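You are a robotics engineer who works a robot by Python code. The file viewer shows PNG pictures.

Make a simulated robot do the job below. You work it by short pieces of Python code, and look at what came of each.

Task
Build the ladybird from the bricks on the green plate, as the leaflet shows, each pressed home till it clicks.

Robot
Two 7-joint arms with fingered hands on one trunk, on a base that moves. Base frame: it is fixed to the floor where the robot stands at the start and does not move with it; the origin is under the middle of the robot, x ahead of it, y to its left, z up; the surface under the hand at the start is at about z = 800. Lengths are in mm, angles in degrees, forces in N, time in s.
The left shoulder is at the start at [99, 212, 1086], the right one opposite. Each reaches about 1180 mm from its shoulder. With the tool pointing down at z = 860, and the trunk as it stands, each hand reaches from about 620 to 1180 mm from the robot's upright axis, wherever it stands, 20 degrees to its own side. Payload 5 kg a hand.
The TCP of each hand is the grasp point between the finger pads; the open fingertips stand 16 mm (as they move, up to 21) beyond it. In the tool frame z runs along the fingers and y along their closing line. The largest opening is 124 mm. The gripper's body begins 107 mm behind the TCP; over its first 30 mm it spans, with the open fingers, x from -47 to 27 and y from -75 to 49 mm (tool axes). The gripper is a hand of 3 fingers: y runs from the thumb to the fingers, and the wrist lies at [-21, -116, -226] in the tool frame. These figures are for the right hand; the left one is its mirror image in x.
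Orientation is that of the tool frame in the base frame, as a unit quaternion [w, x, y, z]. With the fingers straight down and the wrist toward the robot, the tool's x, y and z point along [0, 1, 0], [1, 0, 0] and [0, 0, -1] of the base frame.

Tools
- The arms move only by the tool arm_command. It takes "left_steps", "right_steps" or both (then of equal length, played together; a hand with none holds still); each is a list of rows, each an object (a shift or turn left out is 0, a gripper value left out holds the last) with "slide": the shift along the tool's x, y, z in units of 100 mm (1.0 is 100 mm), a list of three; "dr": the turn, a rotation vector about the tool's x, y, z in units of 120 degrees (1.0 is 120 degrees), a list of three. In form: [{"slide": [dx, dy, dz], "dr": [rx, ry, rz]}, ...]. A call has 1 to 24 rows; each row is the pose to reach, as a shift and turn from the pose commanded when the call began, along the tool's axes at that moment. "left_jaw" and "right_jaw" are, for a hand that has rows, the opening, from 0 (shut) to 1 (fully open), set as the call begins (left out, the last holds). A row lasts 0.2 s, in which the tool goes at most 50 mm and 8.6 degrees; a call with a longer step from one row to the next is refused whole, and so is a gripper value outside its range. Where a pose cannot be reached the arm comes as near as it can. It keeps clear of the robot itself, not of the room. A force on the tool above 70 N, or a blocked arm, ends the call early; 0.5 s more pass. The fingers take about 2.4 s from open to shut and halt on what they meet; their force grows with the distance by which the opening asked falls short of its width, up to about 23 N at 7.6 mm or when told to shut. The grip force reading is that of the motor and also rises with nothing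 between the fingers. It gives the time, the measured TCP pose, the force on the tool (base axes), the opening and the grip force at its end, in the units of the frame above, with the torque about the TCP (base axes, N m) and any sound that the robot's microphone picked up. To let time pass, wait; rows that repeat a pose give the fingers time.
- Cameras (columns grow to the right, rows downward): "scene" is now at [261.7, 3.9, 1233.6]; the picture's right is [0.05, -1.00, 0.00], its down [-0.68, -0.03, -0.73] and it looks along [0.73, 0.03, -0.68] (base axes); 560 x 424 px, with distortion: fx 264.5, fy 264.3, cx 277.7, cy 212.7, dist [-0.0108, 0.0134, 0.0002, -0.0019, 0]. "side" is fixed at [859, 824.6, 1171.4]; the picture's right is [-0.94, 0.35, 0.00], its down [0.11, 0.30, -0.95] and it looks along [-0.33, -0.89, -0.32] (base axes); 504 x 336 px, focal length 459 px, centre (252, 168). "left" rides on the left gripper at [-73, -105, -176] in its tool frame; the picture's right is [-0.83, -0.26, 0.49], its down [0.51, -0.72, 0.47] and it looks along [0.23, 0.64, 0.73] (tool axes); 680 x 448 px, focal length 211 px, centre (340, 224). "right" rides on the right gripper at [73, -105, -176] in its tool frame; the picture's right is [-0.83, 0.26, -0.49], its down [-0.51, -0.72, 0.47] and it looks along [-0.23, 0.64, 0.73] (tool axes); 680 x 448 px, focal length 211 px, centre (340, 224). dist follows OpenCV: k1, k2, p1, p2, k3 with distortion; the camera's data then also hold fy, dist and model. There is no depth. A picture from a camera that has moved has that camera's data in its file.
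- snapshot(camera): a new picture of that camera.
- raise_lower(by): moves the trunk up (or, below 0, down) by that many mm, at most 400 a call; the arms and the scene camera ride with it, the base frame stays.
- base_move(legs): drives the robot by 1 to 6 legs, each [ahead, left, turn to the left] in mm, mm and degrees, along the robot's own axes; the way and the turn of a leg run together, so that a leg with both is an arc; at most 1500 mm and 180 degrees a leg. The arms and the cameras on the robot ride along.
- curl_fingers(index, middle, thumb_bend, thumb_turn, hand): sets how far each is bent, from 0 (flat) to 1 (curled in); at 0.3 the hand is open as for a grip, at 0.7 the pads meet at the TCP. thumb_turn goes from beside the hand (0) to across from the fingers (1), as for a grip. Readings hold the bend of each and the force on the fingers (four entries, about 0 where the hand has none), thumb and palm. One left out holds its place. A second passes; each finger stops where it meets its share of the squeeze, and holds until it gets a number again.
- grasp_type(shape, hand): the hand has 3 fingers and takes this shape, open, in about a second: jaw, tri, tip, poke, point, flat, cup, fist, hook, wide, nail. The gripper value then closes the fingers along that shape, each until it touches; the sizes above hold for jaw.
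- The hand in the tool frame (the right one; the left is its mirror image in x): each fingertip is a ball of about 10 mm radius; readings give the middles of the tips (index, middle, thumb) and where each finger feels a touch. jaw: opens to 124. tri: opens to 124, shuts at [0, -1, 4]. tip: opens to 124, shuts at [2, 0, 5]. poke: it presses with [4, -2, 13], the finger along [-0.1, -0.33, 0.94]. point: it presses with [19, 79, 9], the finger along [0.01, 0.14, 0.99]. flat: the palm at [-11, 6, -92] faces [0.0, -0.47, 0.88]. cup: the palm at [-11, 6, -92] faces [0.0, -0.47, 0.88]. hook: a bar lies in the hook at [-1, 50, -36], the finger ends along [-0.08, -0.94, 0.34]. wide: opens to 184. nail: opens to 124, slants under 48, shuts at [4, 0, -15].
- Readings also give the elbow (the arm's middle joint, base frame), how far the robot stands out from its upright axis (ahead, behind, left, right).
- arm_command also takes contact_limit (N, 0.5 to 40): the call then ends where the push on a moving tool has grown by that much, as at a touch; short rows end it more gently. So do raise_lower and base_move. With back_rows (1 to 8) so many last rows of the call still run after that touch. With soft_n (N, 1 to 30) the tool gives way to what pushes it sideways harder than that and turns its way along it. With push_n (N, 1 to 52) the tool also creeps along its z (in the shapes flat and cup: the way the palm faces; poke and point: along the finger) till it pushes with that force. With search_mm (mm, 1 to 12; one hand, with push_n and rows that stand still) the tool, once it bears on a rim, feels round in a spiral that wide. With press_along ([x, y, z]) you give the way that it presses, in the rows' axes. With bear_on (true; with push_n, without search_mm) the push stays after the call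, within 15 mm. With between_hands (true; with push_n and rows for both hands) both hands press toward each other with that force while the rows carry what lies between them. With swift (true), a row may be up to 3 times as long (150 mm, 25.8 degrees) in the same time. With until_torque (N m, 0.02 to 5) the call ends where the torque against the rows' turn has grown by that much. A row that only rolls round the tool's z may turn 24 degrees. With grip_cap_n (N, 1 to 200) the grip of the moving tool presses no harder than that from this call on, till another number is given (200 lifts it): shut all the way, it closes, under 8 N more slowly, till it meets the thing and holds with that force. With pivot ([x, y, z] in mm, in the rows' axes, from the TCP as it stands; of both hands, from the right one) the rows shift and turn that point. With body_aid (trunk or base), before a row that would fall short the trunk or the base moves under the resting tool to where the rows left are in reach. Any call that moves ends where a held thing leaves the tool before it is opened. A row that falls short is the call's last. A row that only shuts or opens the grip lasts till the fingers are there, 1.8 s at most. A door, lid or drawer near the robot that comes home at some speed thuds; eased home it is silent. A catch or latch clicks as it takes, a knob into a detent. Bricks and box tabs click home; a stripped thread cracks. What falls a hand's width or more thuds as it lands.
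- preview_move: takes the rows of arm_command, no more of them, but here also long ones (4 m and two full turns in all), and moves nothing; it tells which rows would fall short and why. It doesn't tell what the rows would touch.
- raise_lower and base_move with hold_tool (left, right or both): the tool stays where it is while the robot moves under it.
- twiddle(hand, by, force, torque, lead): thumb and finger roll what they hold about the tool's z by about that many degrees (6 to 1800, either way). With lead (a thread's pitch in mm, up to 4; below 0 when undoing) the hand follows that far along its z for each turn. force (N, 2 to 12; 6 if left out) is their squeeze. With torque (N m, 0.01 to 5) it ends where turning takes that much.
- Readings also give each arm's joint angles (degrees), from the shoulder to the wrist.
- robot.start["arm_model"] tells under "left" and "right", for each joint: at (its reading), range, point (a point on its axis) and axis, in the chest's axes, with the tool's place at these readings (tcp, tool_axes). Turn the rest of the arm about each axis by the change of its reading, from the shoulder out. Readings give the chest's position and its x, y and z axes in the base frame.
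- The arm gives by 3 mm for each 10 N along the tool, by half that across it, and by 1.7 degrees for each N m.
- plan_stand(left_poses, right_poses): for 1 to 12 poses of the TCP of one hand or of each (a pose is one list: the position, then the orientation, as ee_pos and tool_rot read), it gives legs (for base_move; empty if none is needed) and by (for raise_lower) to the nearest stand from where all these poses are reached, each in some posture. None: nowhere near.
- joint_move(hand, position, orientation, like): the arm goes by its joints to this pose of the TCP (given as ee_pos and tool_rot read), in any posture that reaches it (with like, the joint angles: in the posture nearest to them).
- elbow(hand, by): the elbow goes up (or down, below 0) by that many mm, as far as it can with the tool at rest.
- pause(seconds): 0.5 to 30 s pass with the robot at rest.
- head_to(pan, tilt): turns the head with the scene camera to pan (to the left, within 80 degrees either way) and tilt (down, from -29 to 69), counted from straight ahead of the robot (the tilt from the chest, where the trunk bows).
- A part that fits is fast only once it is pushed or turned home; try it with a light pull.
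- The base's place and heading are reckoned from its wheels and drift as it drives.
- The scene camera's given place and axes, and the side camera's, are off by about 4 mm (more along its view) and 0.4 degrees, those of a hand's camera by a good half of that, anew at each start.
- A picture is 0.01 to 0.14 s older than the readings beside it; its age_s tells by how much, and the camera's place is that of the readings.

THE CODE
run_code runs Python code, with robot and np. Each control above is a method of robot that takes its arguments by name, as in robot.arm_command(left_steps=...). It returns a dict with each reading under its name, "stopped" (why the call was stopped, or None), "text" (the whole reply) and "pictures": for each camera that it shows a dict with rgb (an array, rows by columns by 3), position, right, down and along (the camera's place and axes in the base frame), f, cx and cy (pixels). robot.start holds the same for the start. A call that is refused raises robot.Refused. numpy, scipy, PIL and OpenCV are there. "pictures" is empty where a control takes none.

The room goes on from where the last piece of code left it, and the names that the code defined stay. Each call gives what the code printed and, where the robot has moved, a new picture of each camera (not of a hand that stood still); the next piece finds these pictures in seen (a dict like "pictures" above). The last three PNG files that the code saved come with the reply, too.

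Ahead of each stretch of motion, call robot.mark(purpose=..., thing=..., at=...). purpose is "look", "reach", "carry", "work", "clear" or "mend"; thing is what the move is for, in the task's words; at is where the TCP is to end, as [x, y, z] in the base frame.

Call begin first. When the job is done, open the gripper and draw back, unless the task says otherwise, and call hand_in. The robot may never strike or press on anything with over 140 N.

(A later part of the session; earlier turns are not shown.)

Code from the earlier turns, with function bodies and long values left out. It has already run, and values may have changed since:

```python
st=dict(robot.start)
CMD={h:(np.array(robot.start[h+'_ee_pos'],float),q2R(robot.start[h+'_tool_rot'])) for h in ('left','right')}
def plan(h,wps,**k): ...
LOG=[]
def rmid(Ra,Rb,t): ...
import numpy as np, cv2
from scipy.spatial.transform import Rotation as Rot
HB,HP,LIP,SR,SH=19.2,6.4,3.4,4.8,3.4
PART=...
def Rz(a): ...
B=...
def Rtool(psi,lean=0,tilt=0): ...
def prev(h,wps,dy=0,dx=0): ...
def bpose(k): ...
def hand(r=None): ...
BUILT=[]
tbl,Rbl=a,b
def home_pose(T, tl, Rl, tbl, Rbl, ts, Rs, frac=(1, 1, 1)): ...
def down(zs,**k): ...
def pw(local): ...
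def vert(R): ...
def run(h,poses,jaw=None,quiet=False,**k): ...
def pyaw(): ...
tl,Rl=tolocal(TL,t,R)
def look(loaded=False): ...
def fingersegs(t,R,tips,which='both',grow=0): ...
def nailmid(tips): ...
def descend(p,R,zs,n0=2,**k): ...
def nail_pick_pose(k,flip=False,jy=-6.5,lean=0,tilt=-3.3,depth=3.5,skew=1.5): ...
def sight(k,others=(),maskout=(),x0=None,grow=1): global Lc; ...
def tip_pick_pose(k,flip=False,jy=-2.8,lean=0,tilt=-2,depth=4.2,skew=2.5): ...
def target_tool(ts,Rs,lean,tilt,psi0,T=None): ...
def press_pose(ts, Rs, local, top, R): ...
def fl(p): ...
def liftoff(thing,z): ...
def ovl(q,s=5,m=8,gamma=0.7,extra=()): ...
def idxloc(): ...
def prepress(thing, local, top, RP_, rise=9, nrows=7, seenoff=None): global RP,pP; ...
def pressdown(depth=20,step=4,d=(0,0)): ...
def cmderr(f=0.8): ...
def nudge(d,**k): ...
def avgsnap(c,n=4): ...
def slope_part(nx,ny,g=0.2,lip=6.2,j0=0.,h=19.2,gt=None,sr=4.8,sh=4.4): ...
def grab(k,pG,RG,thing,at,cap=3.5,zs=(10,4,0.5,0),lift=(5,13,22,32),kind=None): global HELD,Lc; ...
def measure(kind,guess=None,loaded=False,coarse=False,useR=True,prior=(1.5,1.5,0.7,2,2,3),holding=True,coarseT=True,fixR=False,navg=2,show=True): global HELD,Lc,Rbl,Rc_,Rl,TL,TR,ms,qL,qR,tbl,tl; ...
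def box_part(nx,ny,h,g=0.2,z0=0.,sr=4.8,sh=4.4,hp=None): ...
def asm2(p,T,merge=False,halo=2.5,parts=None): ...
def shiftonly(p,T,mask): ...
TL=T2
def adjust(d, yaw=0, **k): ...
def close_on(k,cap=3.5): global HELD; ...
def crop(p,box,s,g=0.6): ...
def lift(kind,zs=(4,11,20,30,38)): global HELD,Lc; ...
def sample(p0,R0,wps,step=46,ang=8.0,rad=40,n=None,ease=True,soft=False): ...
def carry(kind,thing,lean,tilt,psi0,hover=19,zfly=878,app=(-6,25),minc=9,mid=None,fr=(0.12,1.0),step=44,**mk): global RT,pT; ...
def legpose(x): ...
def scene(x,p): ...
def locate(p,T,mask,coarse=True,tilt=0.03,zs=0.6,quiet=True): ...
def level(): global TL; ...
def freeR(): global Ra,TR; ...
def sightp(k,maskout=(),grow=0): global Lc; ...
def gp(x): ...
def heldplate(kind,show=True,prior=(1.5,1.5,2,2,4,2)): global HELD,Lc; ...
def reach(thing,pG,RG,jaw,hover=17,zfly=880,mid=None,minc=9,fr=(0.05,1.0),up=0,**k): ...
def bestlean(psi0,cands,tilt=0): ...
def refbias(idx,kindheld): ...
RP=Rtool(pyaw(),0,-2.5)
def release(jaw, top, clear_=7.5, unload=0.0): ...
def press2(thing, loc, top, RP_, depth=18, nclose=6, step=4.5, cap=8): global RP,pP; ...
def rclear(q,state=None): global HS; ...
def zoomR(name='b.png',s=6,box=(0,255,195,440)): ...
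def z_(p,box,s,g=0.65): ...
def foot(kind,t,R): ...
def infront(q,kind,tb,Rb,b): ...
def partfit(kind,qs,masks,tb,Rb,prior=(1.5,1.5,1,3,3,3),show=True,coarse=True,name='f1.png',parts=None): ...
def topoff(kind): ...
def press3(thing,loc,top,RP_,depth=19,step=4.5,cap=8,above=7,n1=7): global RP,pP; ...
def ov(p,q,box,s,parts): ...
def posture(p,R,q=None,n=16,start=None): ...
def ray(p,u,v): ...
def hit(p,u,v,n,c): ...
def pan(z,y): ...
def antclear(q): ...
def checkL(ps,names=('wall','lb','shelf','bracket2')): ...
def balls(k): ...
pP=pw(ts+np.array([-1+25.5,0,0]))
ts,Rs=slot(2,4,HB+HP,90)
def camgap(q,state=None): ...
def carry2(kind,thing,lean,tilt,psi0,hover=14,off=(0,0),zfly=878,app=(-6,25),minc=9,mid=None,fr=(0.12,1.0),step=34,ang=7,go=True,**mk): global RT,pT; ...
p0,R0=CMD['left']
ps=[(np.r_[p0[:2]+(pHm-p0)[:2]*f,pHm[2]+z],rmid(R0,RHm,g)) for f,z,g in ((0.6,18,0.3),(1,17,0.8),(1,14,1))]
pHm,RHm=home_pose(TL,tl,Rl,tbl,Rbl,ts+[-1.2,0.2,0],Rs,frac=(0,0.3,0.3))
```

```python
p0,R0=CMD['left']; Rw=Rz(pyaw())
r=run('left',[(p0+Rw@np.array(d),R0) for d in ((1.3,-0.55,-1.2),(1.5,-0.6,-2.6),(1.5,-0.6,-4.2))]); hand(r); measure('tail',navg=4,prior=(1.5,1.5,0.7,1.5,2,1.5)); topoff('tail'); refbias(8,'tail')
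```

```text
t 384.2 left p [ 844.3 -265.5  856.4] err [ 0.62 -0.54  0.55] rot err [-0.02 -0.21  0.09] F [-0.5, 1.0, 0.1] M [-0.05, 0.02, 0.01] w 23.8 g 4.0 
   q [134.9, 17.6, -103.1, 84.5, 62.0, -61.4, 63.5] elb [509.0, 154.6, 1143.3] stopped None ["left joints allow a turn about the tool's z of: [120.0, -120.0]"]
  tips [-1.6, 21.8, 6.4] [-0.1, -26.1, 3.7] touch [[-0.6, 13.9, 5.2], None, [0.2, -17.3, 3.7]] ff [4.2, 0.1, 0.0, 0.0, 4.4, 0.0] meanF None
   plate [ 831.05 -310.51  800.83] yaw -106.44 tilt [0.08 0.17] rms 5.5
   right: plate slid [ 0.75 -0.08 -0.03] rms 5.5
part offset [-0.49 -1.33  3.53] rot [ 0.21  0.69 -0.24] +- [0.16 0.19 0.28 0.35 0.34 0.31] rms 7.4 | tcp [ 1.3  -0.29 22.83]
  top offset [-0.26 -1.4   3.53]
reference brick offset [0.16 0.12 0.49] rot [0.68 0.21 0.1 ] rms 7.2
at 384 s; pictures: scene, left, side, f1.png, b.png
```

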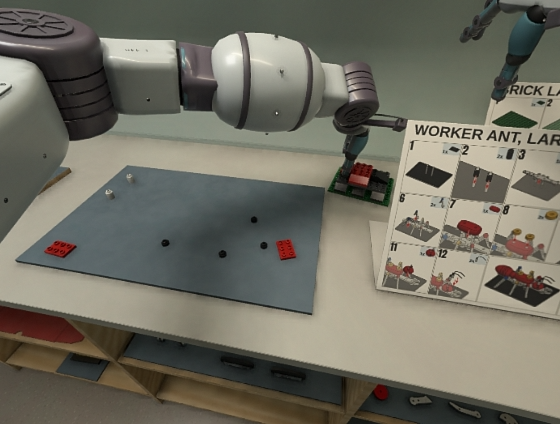

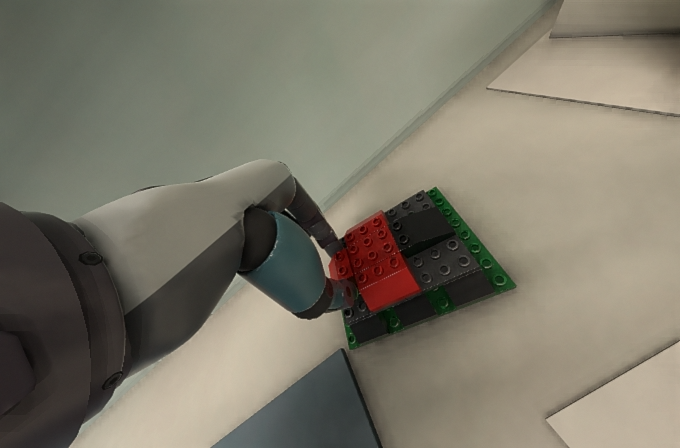

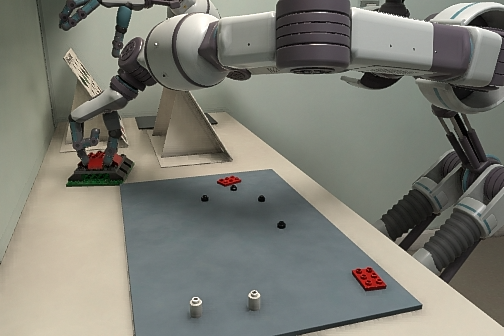

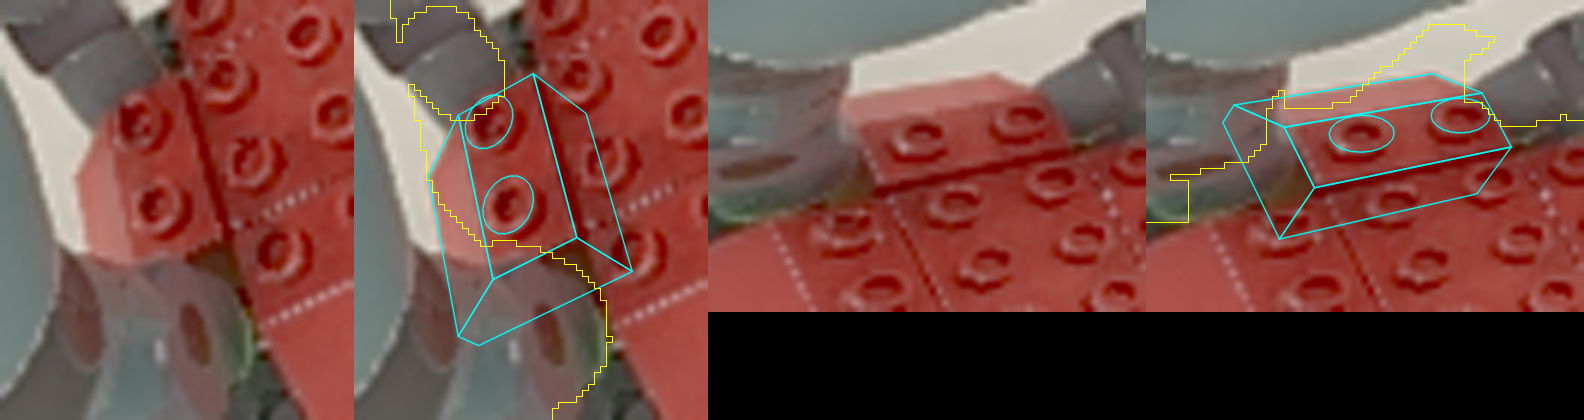

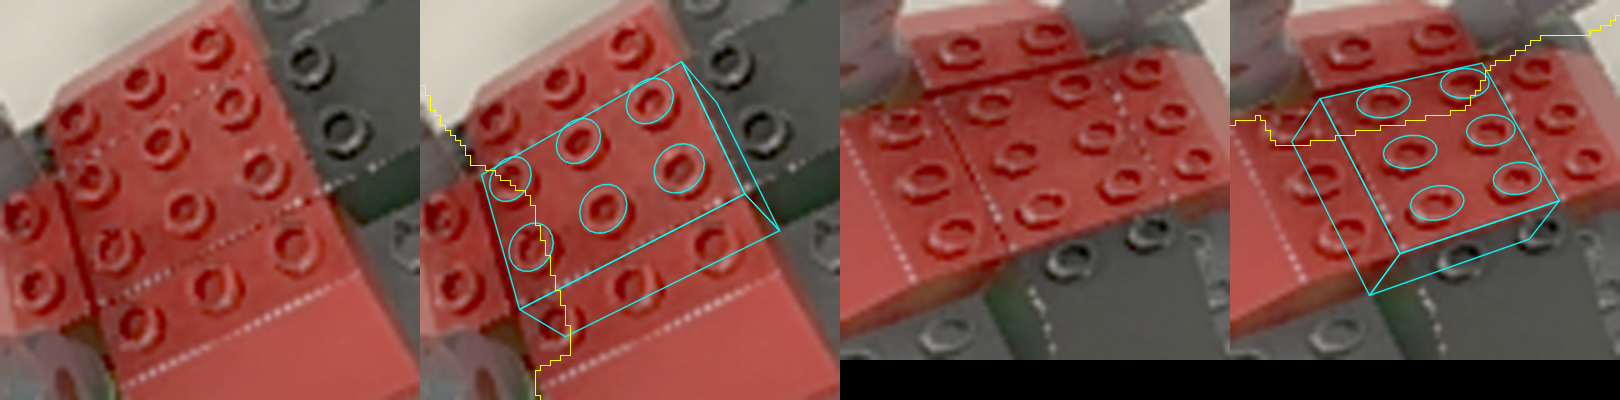

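```python
r=nudge((0.1,1.0,0.0)); hand(r); measure('tail',navg=5,prior=(1.5,1.5,0.5,1.5,2,1.5)); topoff('tail'); refbias(8,'tail')
```

```text
t 384.6 left p [ 843.5 -265.6  855. ] err [-1.11 -0.26 -0.85] rot err [-0.02 -0.21  0.09] F [-0.2, 0.4, 0.0] M [0.04, 0.0, 0.02] w 23.8 g 3.4 
   q [134.8, 17.5, -103.1, 84.4, 62.0, -61.4, 63.5] elb [509.7, 153.7, 1141.6] stopped None ["left joints allow a turn about the tool's z of: [120.0, -120.0]"]
  tips [-1.6, 21.8, 6.4] [-0.1, -26.1, 3.7] touch [[-1.3, 14.2, 5.3], None, [-0.1, -16.1, 4.0]] ff [4.2, 0.1, 0.0, 0.0, 4.3, 0.0] meanF None
   plate [ 830.64 -310.68  800.26] yaw -106.64 tilt [0.06 0.19] rms 5.4
   right: plate slid [ 0.76  0.17 -0.12] rms 5.4
part offset [-0.45 -0.94  3.43] rot [ 0.53  0.68 -0.27] +- [0.16 0.19 0.27 0.37 0.33 0.31] rms 7.4 | tcp [ 1.35 -0.16 22.99]
  top offset [-0.22 -1.12  3.43]
reference brick offset [-0.13  0.5   0.19] rot [ 0.96  0.56 -0.19] rms 7.1
at 385 s; pictures: scene, side, f1.png, b.png
```

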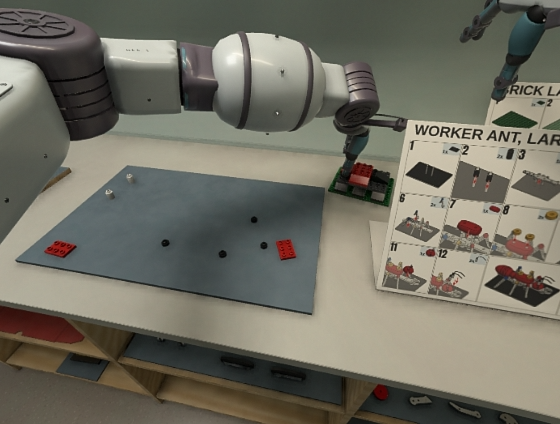

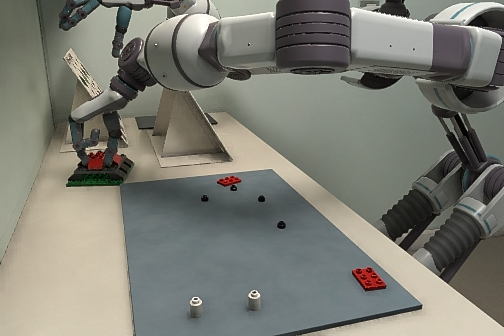

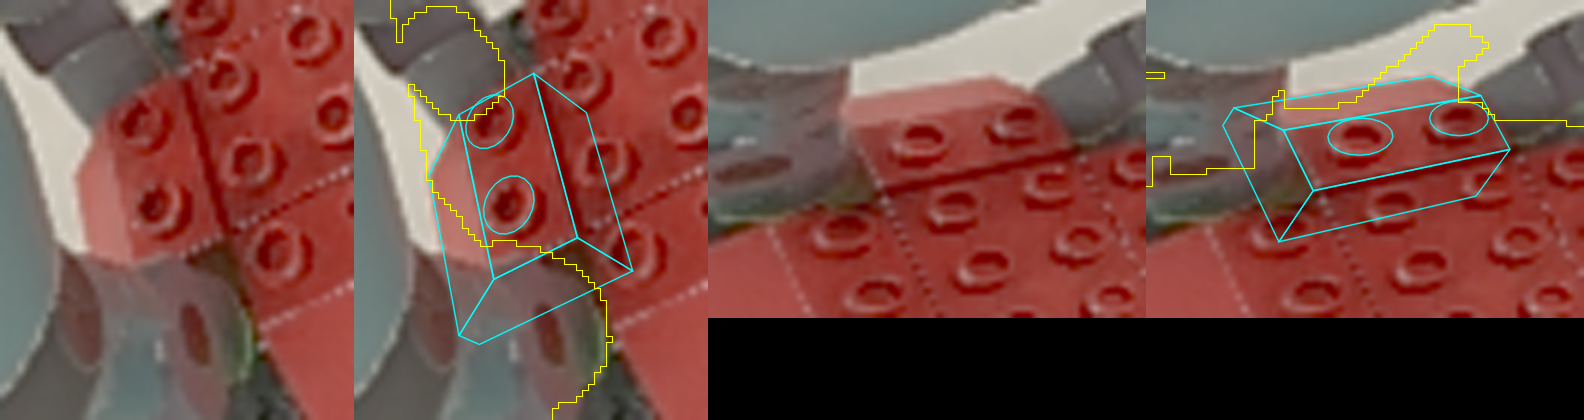

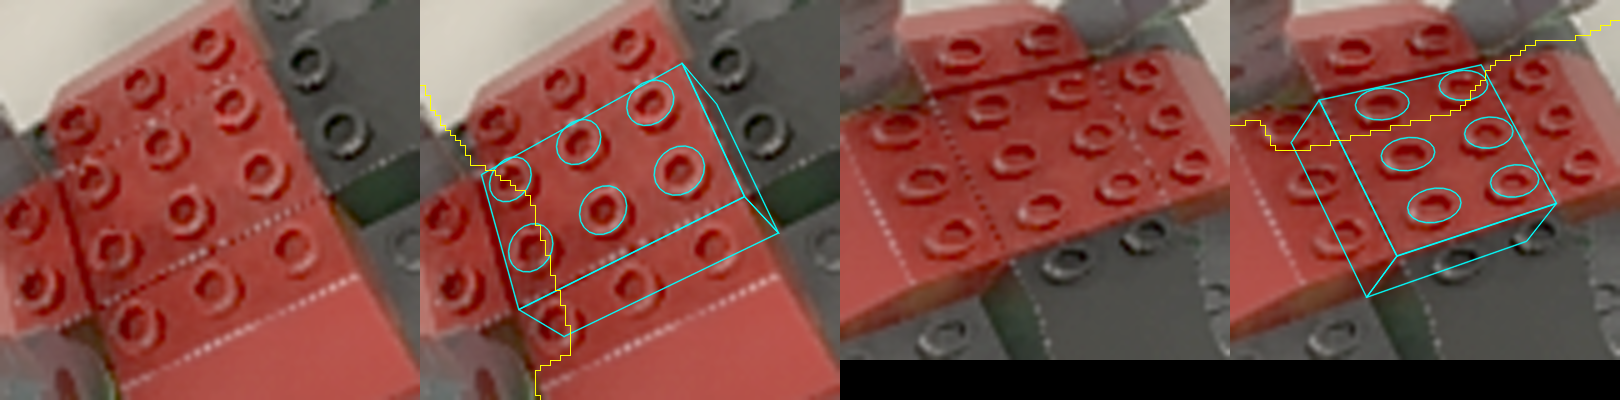

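```python
r=nudge((-0.2,1.0,0.0)); hand(r); measure('tail',navg=5,prior=(1.5,1.5,0.5,1.5,2,1.5)); topoff('tail'); refbias(8,'tail')
```

```text
t 385.2 left p [ 846.4 -266.3  854.4] err [ 0.78 -0.86 -1.45] rot err [-0.02 -0.21  0.09] F [-0.4, -0.3, -0.4] M [-0.04, 0.0, 0.01] w 23.8 g 3.4 
   q [134.8, 17.4, -103.0, 84.2, 62.0, -61.3, 63.3] elb [507.9, 153.1, 1143.0] stopped None ["left joints allow a turn about the tool's z of: [120.0, -120.0]"]
  tips [-1.6, 21.8, 6.4] [-0.1, -26.1, 3.7] touch [[-1.2, 13.6, 4.9], None, [0.7, -16.1, 3.7]] ff [4.3, 0.1, 0.1, 0.0, 4.3, 0.0] meanF None
   plate [ 831.   -311.19  799.92] yaw -106.62 tilt [0.07 0.18] rms 5.5
   right: plate slid [ 0.1   0.12 -0.02] rms 5.4
part offset [-1.38  0.68  3.05] rot [ 0.33  1.41 -0.65] +- [0.17 0.18 0.28 0.35 0.33 0.31] rms 7.5 | tcp [ 0.75  1.31 22.79]
  top offset [-0.91  0.57  3.05]
reference brick offset [ 0.3  -0.35  0.76] rot [ 0.06 -0.06 -0.03] rms 7.1
at 385 s; pictures: scene, side, f1.png, b.png
```

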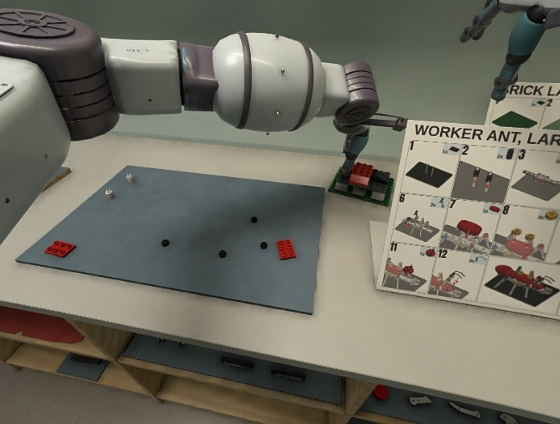

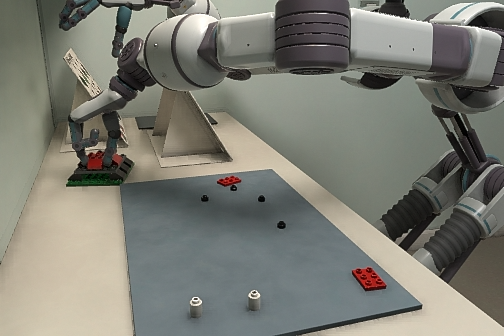

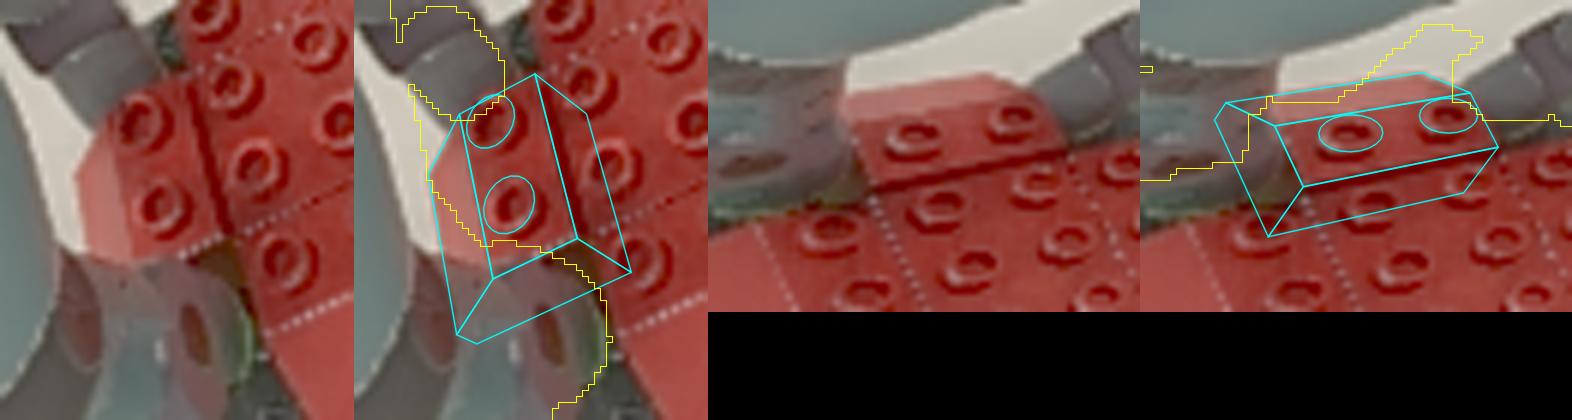

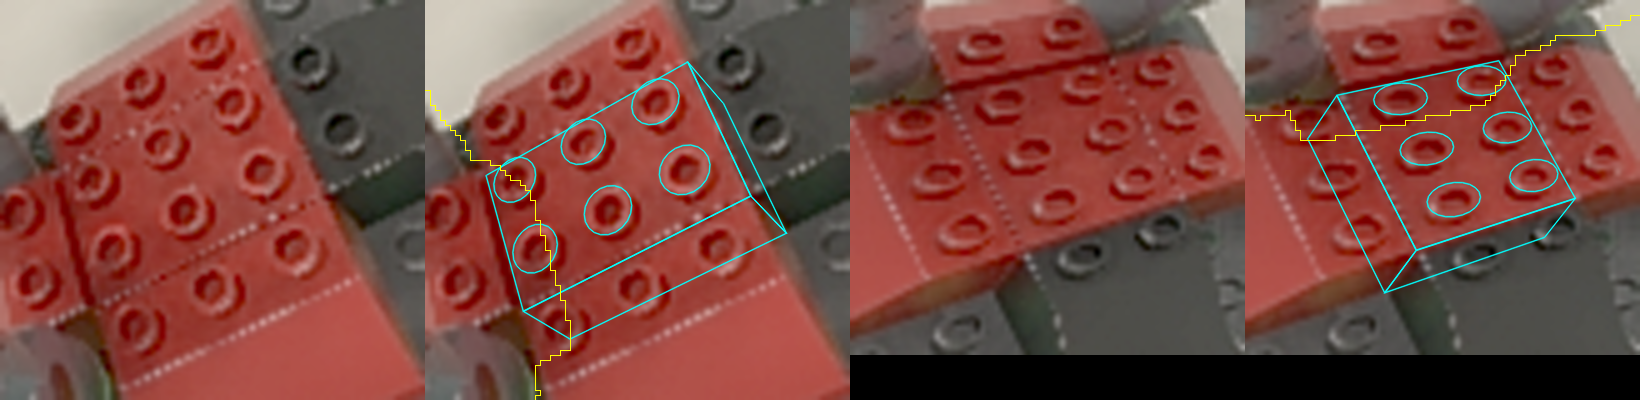

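```python
r=nudge((0.5,-0.15,-1.2)); hand(r); measure('tail',navg=5,prior=(1.5,1.5,0.5,1.5,2,1.5)); topoff('tail')
```

```text
t 385.7 left p [ 844.6 -267.9  852.9] err [-0.74 -2.03 -1.75] rot err [-0.02 -0.21  0.09] F [0.3, -0.2, 1.4] M [-0.03, 0.0, 0.0] w 23.8 g 2.9 
   q [134.7, 17.3, -103.0, 84.1, 61.9, -61.3, 63.3] elb [510.5, 153.2, 1143.9] stopped None ["left joints allow a turn about the tool's z of: [120.0, -120.0]"]
  tips [-1.6, 21.8, 6.4] [-0.1, -26.1, 3.7] touch [[-1.1, 13.9, 4.8], None, [0.3, -17.7, 5.0]] ff [4.3, 0.1, 0.0, 0.1, 4.4, 0.1] meanF None
   plate [ 829.84 -311.66  799.48] yaw -106.58 tilt [0.09 0.17] rms 5.6
   right: plate slid [ 0.48 -0.18  0.  ] rms 5.3
part offset [-0.68  1.38  2.57] rot [ 0.96  0.82 -0.71] +- [0.17 0.18 0.27 0.37 0.35 0.32] rms 7.4 | tcp [ 1.17  1.76 22.14]
  top offset [-0.41  1.06  2.56]
at 386 s; pictures: scene, side, f1.png
```

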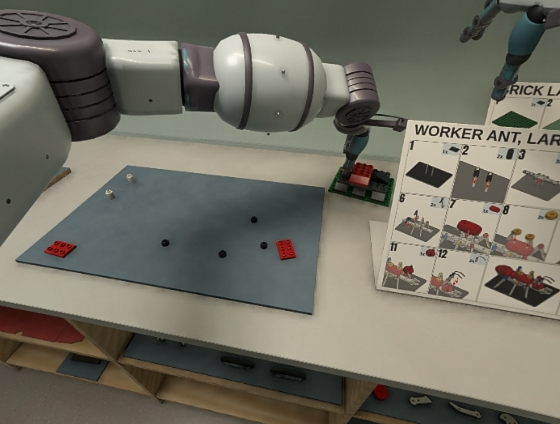

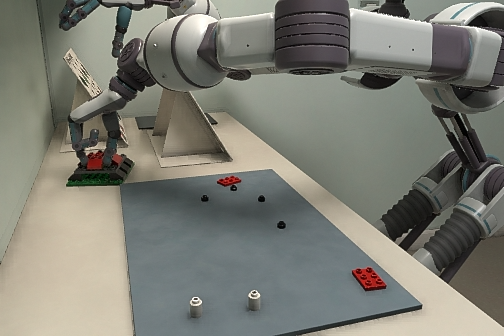

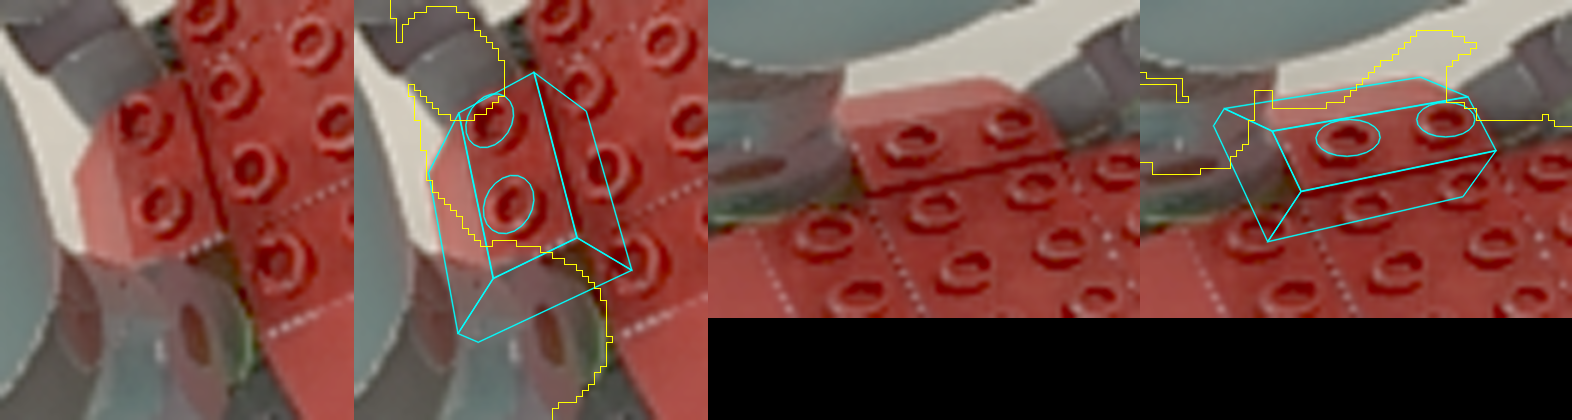

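```python
robot.mark(purpose='work',thing='red 2x2 tail slope',at=fl(pw(ts)+[0,0,38]))
r=release(0.30,HB,clear_=8); measure('tail',guess=(tbl,Rbl),holding=False,navg=5,prior=(1.5,1.5,1,1.5,2,1.5)); topoff('tail'); refbias(8,'tail')
```

```text
t 388.3 left p [ 845.6 -266.   881.3] err [ 0.26 -0.13 -0.2 ] rot err [-0.02 -0.21  0.02] F [0.2, -0.5, -0.5] M [0.0, 0.02, -0.01] w 37.1 g 0.1 
   q [136.2, 17.5, -102.4, 84.1, 63.9, -62.2, 62.2] elb [509.0, 153.8, 1159.3] stopped None ["left joints allow a turn about the tool's z of: [120.0, -120.0]"]
   plate [ 830.57 -311.56  800.1 ] yaw -106.66 tilt [0.12 0.25] rms 5.5
   right: plate slid [-0.02  0.05 -0.07] rms 5.3
part offset [-0.01  0.43  3.67] rot [0.7  0.72 0.05] +- [0.15 0.16 0.27 0.28 0.25 0.23] rms 6.8 | tcp [ 0.39  1.04 49.27]
  top offset [0.23 0.2  3.66]
reference brick offset [0.2  0.13 0.67] rot [ 0.91  0.3  -0.06] rms 7.1
at 388 s; pictures: scene, left, side, f1.png, b.png
```

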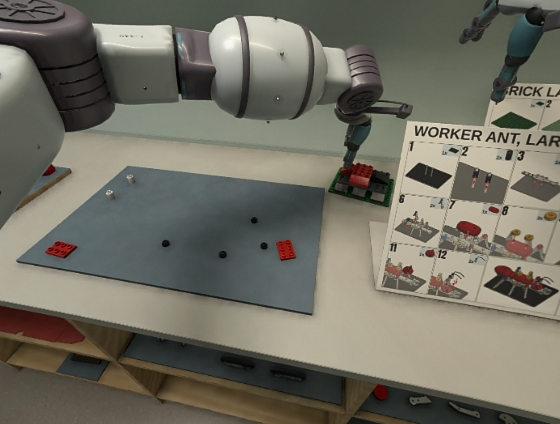

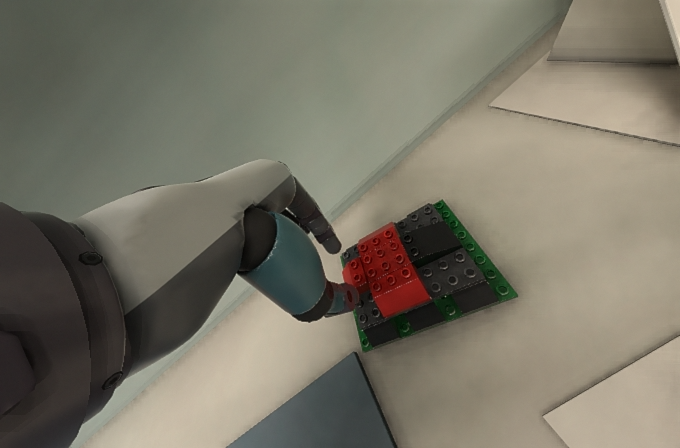

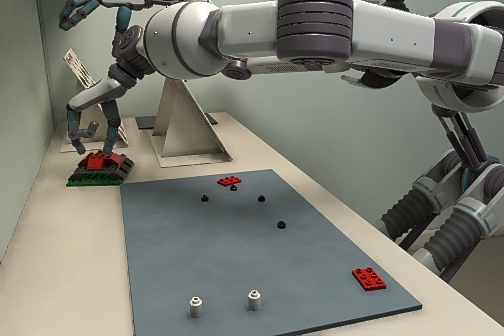

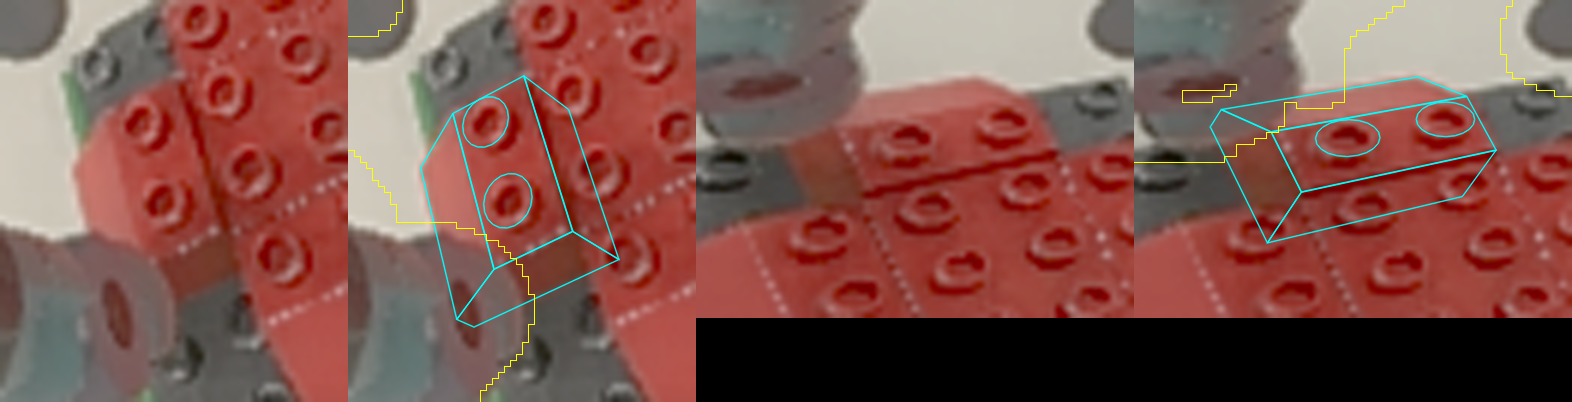

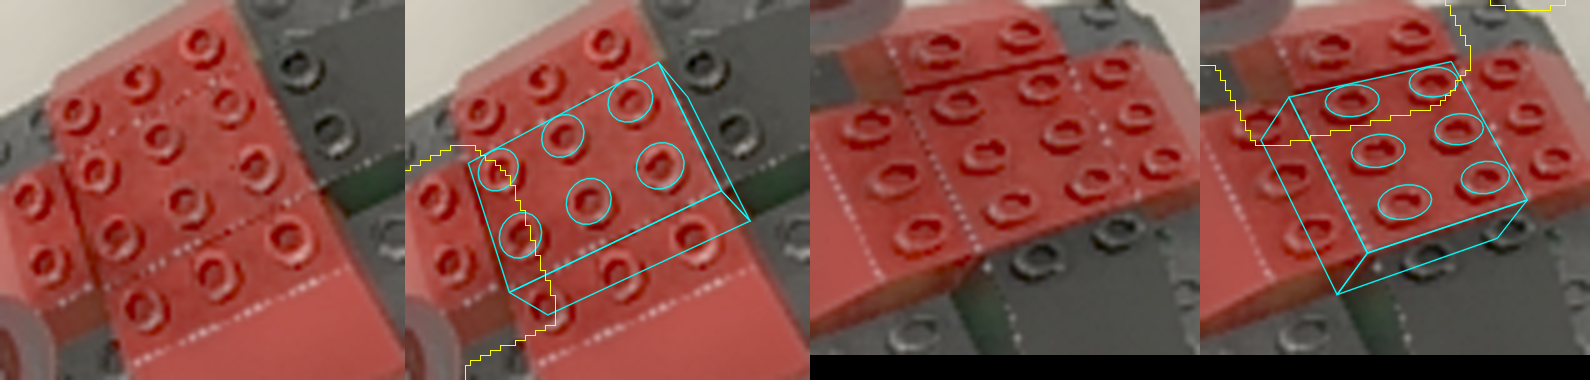

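```python
def press1(thing,d,ztouch,RP_,jaw=0.19,depth=17,step=4.5,n1=4,above=6):
    # d: TCP place from the slot's middle (plate axes); ztouch: TCP height over the slot at first touch
    global pP,RP
    RP=RP_; p0,R0=CMD['left']; err=(TL[0]+TL[1]@tl)-p0; ez=err[2]; err[2]=0
    pP=pw(ts+np.array([d[0],d[1],0]))-err; pP[2]=TL[0][2]+ts[2]+ztouch-ez
    z1=min(p0[2],pP[2]+above)
    ps=[(np.r_[p0[:2]+(pP-p0)[:2]*f,p0[2]+(z1-p0[2])*f*f],rmid(R0,RP,f)) for f in (0.5-0.5*np.cos(np.pi*(np.arange(n1)+1)/n1))]
    n=int(np.ceil((z1-pP[2]+depth)/step)); ps+=[(np.r_[pP[:2],z1-(z1-pP[2]+depth)*(i+1)/n],RP) for i in range(n)]
    print('touch pose',pP,'from z',p0[2])
    if checkL(ps)<8: print('NOT RUN'); return None
    robot.mark(purpose='work',thing=thing,at=fl(pP-[0,0,4]))
    r=run('left',ps,jaw=jaw); hand(r); return r
def touchloc():
    for nm,c in zip(('index','middle','thumb'),st.get('left_touch') or []):
        if c is not None: print('  ',nm,'touches at',(tl+Rl@np.array(c)-ts).round(1))
r=press1('red 2x2 tail slope',(0.8,24),3.2+21.5+16.3,Rtool(pyaw()+90,0,-2),depth=17.5,n1=5)
measure('tail',guess=(ts+[0,0,1],Rs),holding=False,navg=3,prior=(1.5,1.5,2,3,3,1.5)); touchloc()
```

```text
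touch pose [ 867.04 -273.21  873.46] from z 881.5
11 rows {'lb': (190, 9), 'wall': (62, 5), 'shelf': (146, 12), 'bracket2': (208, 15), 'ant': (34, 9)} right arm 129 elbow z 1133 q [ 133.   17. -101.   79.   66.  -57.   56.] q6max 62 ikerr 0.2
t 390.9 left p [ 866.5 -273.3  868.9] err [-0.54 -0.09 12.94] rot err [-0.01  0.2   0.07] F [0.1, 1.9, 19.1] M [0.07, 0.49, -0.06] w 23.8 g 0.1 
   q [133.4, 16.8, -100.8, 78.6, 67.4, -57.2, 55.4] elb [512.1, 146.8, 1138.0] stopped None ["left joints allow a turn about the tool's z of: [100.0, -110.0]", 'heard: click']
  tips [-2.0, 21.2, 4.7] [0.6, -20.7, 3.7] touch [None, None, [-4.2, -25.2, 14.4]] ff [0.1, 0.0, 0.0, 0.0, 20.9, 0.0] meanF None
   plate [ 830.53 -311.21  800.31] yaw -106.61 tilt [-0.05  0.22] rms 5.6
   right: plate slid [ 1.19  0.37 -0.04] rms 5.3
part offset [-0.51  1.17 -0.8 ] rot [ 1.67 -0.03 -1.03] +- [0.16 0.14 0.29 0.3  0.34 0.22] rms 7.7 | tcp [ 1.65 23.64 36.1 ]
   thumb touches at [ 5.8 -1.1 20.9]
at 391 s; pictures: scene, left, side, f1.png
```

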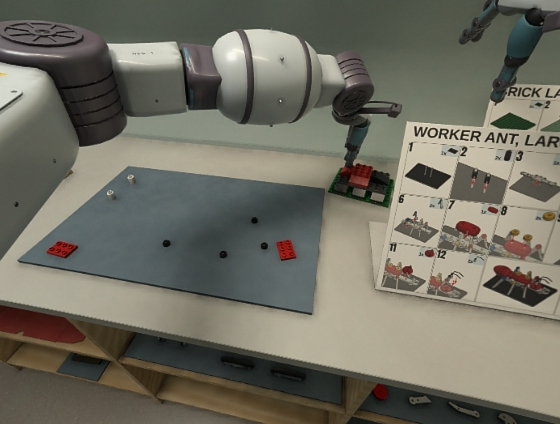

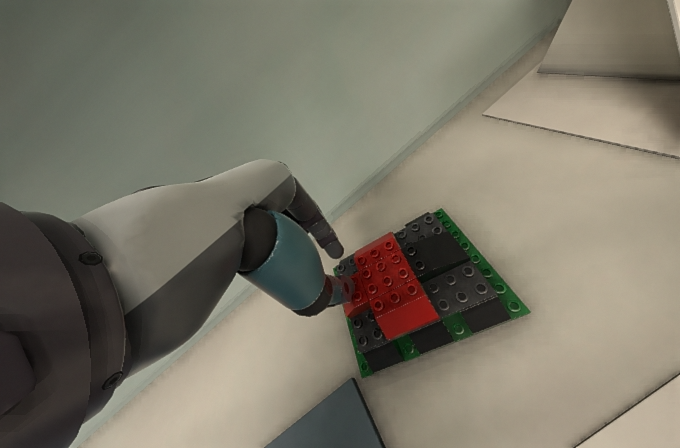

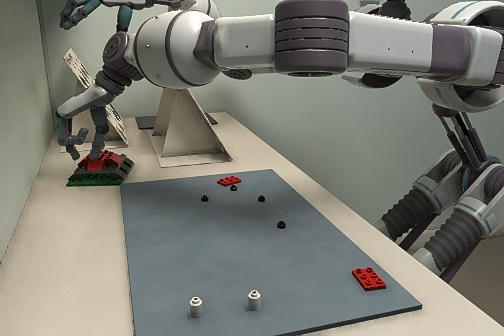

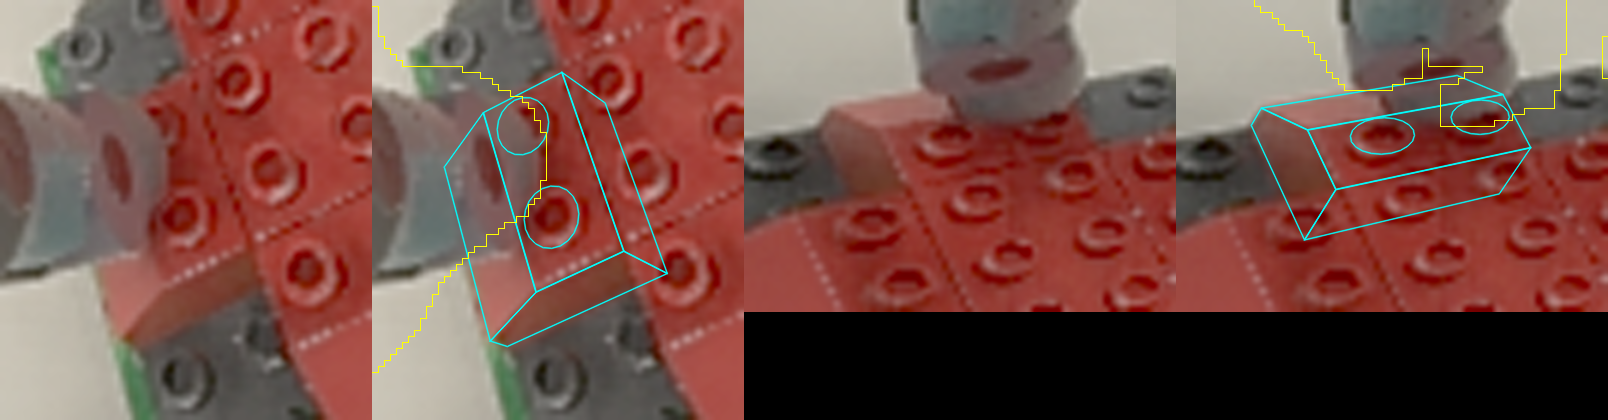

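```python
BUILT.append(('tail',ts,Rs))
for r_ in LOG:
    if 226<r_['t']<260: 
        t_=np.array(r_['left_fingertips']); R_=Rot.from_quat(np.roll(r_['left_tool_rot'],-1)).as_matrix(); psi=np.degrees(np.arctan2(R_[1,1],R_[0,1]))
        print(r_['t'],np.round(r_['left_ee_pos'],1),'psi',round(psi,1),'tilt/lean',np.degrees(Rot.from_matrix(Rtool(psi).T@R_).as_rotvec()).round(1)[:2],'F',r_['left_contact_force'][2],'w',r_['left_grip_width'],'g',r_['left_grasp_force'],t_[0],t_[2],r_.get('left_touch'),r_['left_finger forces'][0],r_['left_finger forces'][4])
print(PART['top']['cyl'],PART['top']['faces'][0],PART['eye'].keys(),PART['eye'].get('cyl'),PART['spot'].get('cyl'))
```

```text
227.9 [ 684.4 -134.2  843. ] psi -43.7 tilt/lean [-1.3 -0.2] F -0.6 w 77.6 g 0.2 [ 0.  49.2  5.4] [  0.4 -50.3   3.8] None 0.1 0.1
229.1 [ 682.9 -132.9  824.3] psi -43.3 tilt/lean [-0.6  0.2] F 4.5 w 77.6 g 0.0 [ 0.  49.2  5.4] [  0.4 -50.3   3.8] None 0.1 0.1
229.6 [ 683.4 -133.2  824.4] psi -43.4 tilt/lean [ 0.6 -0.1] F 2.9 w 77.5 g 0.1 [ 0.  49.2  5.4] [  0.4 -50.3   3.8] None 0.0 0.0
231.1 [ 683.9 -131.7  823.6] psi -43.2 tilt/lean [ 0.4 -0.1] F 1.9 w 48.6 g 0.2 [-0.2 31.9  5.2] [  0.2 -35.9   2.3] [[0.5, 31.5, 10.6], None, None] 0.7 0.1
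232.5 [ 683.6 -131.6  836.2] psi -43.2 tilt/lean [ 0.5 -0.2] F -0.6 w 41.5 g 3.4 [-0.7 30.2  4.7] [ -0.6 -30.6   2.7] [[7.2, 31.6, 15.1], None, [6.9, -32.4, 14.4]] 2.2 2.4
234.1 [ 724.3 -196.3  865.7] psi -70.9 tilt/lean [ 0.1 -0.1] F -0.1 w 41.5 g 3.1 [-0.7 30.2  4.7] [ -1.  -30.3   2.5] [[7.3, 31.0, 15.8], None, [7.3, -31.7, 14.2]] 2.1 2.5
236.5 [ 819.1 -346.9  858.1] psi -105.3 tilt/lean [ 0.2 -3.1] F 0.2 w 41.5 g 3.2 [-0.7 30.2  4.7] [ -1.  -30.3   2.5] [[7.4, 31.6, 14.8], None, [6.2, -31.3, 13.7]] 2.2 2.4
237.5 [ 817.9 -344.9  851.1] psi -104.6 tilt/lean [ 0.8 -5.3] F -0.5 w 41.5 g 2.9 [-0.7 30.2  4.7] [ -1.  -30.3   2.5] [[7.2, 30.9, 15.2], None, [6.5, -30.6, 12.9]] 2.2 2.3
238.3 [ 819.2 -344.5  848.3] psi -104.6 tilt/lean [ 0.8 -5.3] F 0.0 w 41.5 g 2.5 [-0.7 30.2  4.7] [ -1.  -30.3   2.5] [[6.2, 31.1, 15.2], None, [7.0, -31.3, 13.2]] 2.2 2.4
239.2 [ 818.8 -345.8  847.2] psi -104.6 tilt/lean [ 0.8 -5.2] F 3.2 w 41.9 g 2.8 [-0.7 30.2  4.7] [  0.  -30.8   2.7] [[4.0, 31.0, 12.7], None, [6.1, -30.9, 12.8]] 4.0 3.6
240.3 [ 819.1 -346.4  843.2] psi -104.7 tilt/lean [ 0.6 -5. ] F 14.0 w 42.9 g 2.8 [-0.7 30.2  4.7] [  0.  -30.8   2.7] [[1.6, 29.5, 11.6], None, [3.3, -30.9, 12.1]] 10.1 8.9
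241.2 [ 817.1 -345.3  842.2] psi -104.6 tilt/lean [ 0.5 -4.8] F 36.3 w 44.7 g 2.9 [-1.3 29.9  4.1] [  0.  -30.8   2.7] [[0.7, 30.6, 11.9], None, [1.7, -31.6, 12.0]] 20.3 22.0
241.9 [ 819.5 -345.9  843.7] psi -104.8 tilt/lean [ 0.7 -5.3] F 4.2 w 43.3 g 3.1 [-0.6 30.1  4.4] [  0.3 -30.2   2.6] [[3.6, 30.7, 13.1], None, [5.2, -30.4, 12.7]] 5.3 5.2
243.4 [ 819.5 -345.9  843.9] psi -104.6 tilt/lean [ 0.8 -5.3] F 0.0 w 77.3 g 0.0 [-0.7 48.   4.9] [ -0.2 -49.2   4.1] None 0.1 0.1
247.2 [733.  114.2 841.8] psi 7.4 tilt/lean [-0.1  0.1] F -0.2 w 77.2 g 0.1 [-0.7 48.   4.9] [ -0.2 -49.2   4.1] None 0.0 0.0
248.3 [731.1 114.5 824.1] psi 8.0 tilt/lean [-0.2  0.1] F 2.5 w 77.1 g 0.0 [-0.7 48.   4.9] [ -0.2 -49.2   4.1] None 0.0 0.0
249.0 [731.5 116.4 824.2] psi 8.0 tilt/lean [-0.2  0.1] F 0.9 w 66.1 g 0.0 [-1.  41.8  5.3] [  0.3 -43.2   4.1] None 0.0 0.0
250.5 [732.1 115.3 824.1] psi 8.0 tilt/lean [0.2 0. ] F 5.5 w 42.5 g 2.6 [-1.2 28.8  5.3] [  0.4 -32.2   2.7] [[2.5, 28.5, 12.5], None, [0.7, -31.8, 9.4]] 4.6 2.4
251.8 [731.1 114.1 836.8] psi 8.0 tilt/lean [0.2 0. ] F -0.2 w 41.9 g 3.4 [-1.1 28.3  4.5] [  0.8 -32.    4. ] [[6.4, 29.1, 14.2], None, [7.1, -32.7, 13.0]] 1.2 1.5
256.3 [ 833.1 -283.   863.1] psi -105.1 tilt/lean [ 0.  -4.3] F -0.9 w 41.8 g 2.7 [-1.1 28.3  4.5] [  0.8 -32.    4. ] [[5.6, 29.4, 13.5], None, [6.5, -33.5, 13.1]] 1.2 1.3
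257.3 [ 835.6 -285.1  852.4] psi -104.9 tilt/lean [-0.9 -5.9] F -0.5 w 41.8 g 2.9 [-1.1 28.3  4.5] [  0.8 -32.    4. ] [[6.2, 28.8, 13.8], None, [7.3, -32.7, 12.7]] 1.2 1.3
258.1 [ 835.7 -284.9  852.7] psi -104.9 tilt/lean [-0.9 -5.8] F -0.6 w 47.7 g 0.0 [ 0.1 32.9  5. ] [ -0.6 -34.1   3.7] None 0.0 0.0
259.1 [ 835.7 -285.4  862.6] psi -104.9 tilt/lean [-0.5 -3.8] F -1.0 w 48.0 g 0.1 [ 0.1 32.9  5. ] [ -0.3 -35.8   4.4] None 0.0 0.0
[(-16.0, -8.0, 6.0, 4.8, 4.7), (-16.0, 8.0, 6.0, 4.8, 4.7), (0.0, -8.0, 6.0, 4.8, 4.7), (0.0, 8.0, 6.0, 4.8, 4.7), (16.0, -8.0, 6.0, 4.8, 4.7), (16.0, 8.0, 6.0, 4.8, 4.7)] (array([[-23.85, -15.85,   0.  ],
       [-23.85,  15.85,   0.  ],
       [-23.85,  15.85,   6.  ],
       [-23.85, -15.85,   6.  ]]), array([-1.,  0.,  0.])) dict_keys(['faces', 'cyl', 'h', 'size']) [(0, 0, 0, 7.7, 19.2), (0, 0, 19.2, 4.8, 4.4)] [(0, 0, 0, 7.7, 6.4), (0, 0, 6.4, 4.8, 4.4)]
at 391 s; pictures: none, as the robot has not moved
```

```python
def plate_pick_pose(k,flip=False,z=824.2,dx=0.0,tilt=0.0,skew=1.0):
    t,Rb=bpose(k); R=Rtool(B[k][3]+(180 if flip else 0)+skew,0,tilt)
    p=t-R@np.array([dx,-0.8,0]); p[2]=z; return p,R
pG,RG=plate_pick_pose('top1'); print(pG)
p0,R0=CMD['left']; t_=prev('left',[(p0+[0,0,45],R0),(pG+[0,0,50],RG),(pG,RG)]); print(t_)
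if t_.startswith('every'):
    r=liftoff('red 2x2 tail slope',886); print(r['stopped'],CMD['left'][0])
    r=reach('red 2x3 plate (first)',pG,RG,0.39,hover=18,zfly=895,fr=(0.0,0.97),mid=[(np.array([700,-130,890.]),rmid(CMD['left'][1],RG,0.4),60)])
    if r: sightp('top1'); freeR(); zoomR()
```

```text
[ 562.53 -127.77  824.2 ]
every row is in reach
left fingertips at the last pose, as now bent (base frame): [[583.0, -123.0, 818.0], [553.0, -119.0, 879.0], [542.0, -136.0, 820.0]]
None [ 867.04 -273.21  886.  ]
10 rows {'lb': (209, 9), 'wall': (84, 5), 'shelf': (150, 12), 'bracket2': (214, 8), 'ant': (6, 9)} right arm 134 elbow z 1154 q [ 139.   34. -105.  131.   60.  -95.  120.] q6max 95 ikerr 0.0
NOT RUN
at 392 s; pictures: scene, left, side
```

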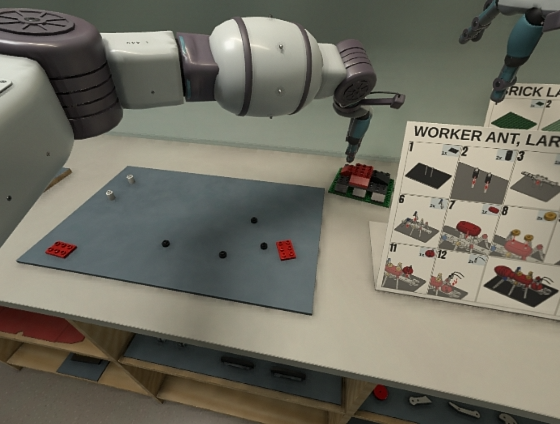

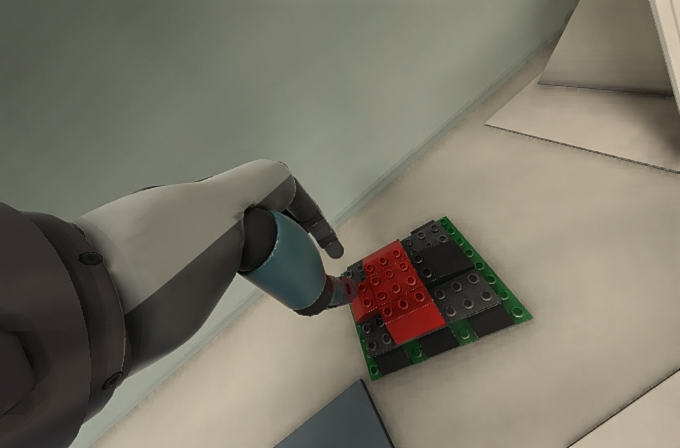

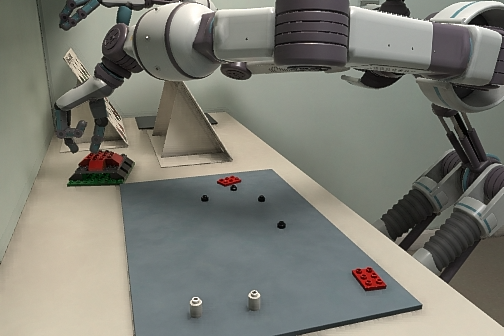

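```python
p0,R0=CMD['left']
ps=plan('left',[(np.array([815,-165,895.]),R0,70),(np.array([680,-115,888.]),rmid(R0,RG,0.3),60),(np.r_[pG[:2]+[18,2],868],RG,20),(pG+[0,0,18],RG)])
if checkL(ps)>=20:
    robot.mark(purpose='reach',thing='red 2x3 plate (first)',at=fl(pG))
    r=run('left',ps,jaw=0.39); hand(r); sightp('top1'); freeR(); zoomR()
```

```text
11 rows {'lb': (220, 9), 'wall': (73, 5), 'shelf': (151, 12), 'bracket2': (184, 8), 'ant': (44, 9)} right arm 150 elbow z 1150 q [ 138.   34. -104.  131.   60.  -96.  119.] q6max 96 ikerr 0.0
t 394.6 left p [ 560.5 -130.4  841.6] err [-2.03 -2.63 -0.6 ] rot err [-0.03 -0.25 -0.02] F [-0.7, 0.3, -0.1] M [-0.01, 0.01, -0.02] w 44.2 g 0.1 
   q [137.8, 33.9, -104.6, 131.4, 59.4, -95.8, 119.7] elb [457.3, 281.5, 1163.0] stopped None ["left joints allow a turn about the tool's z of: [280.0, -60.0]"]
  tips [-0.1, 34.6, 4.5] [0.2, -35.2, 3.6] touch None ff [0.1, 0.0, 0.0, 0.1, 0.0, 0.1] meanF None
top1 [ 562.24 -125.9   807.41   20.04] was [ 561.8 -128.1   20.3] rms 5.9 tool-cmd [-1.11 -1.32 -0.59]
   plate [ 829.44 -316.71  800.85] yaw -106.83 tilt [0.36 0.4 ] rms 6.1
at 395 s; pictures: scene, left, side, f1.png, b.png
```

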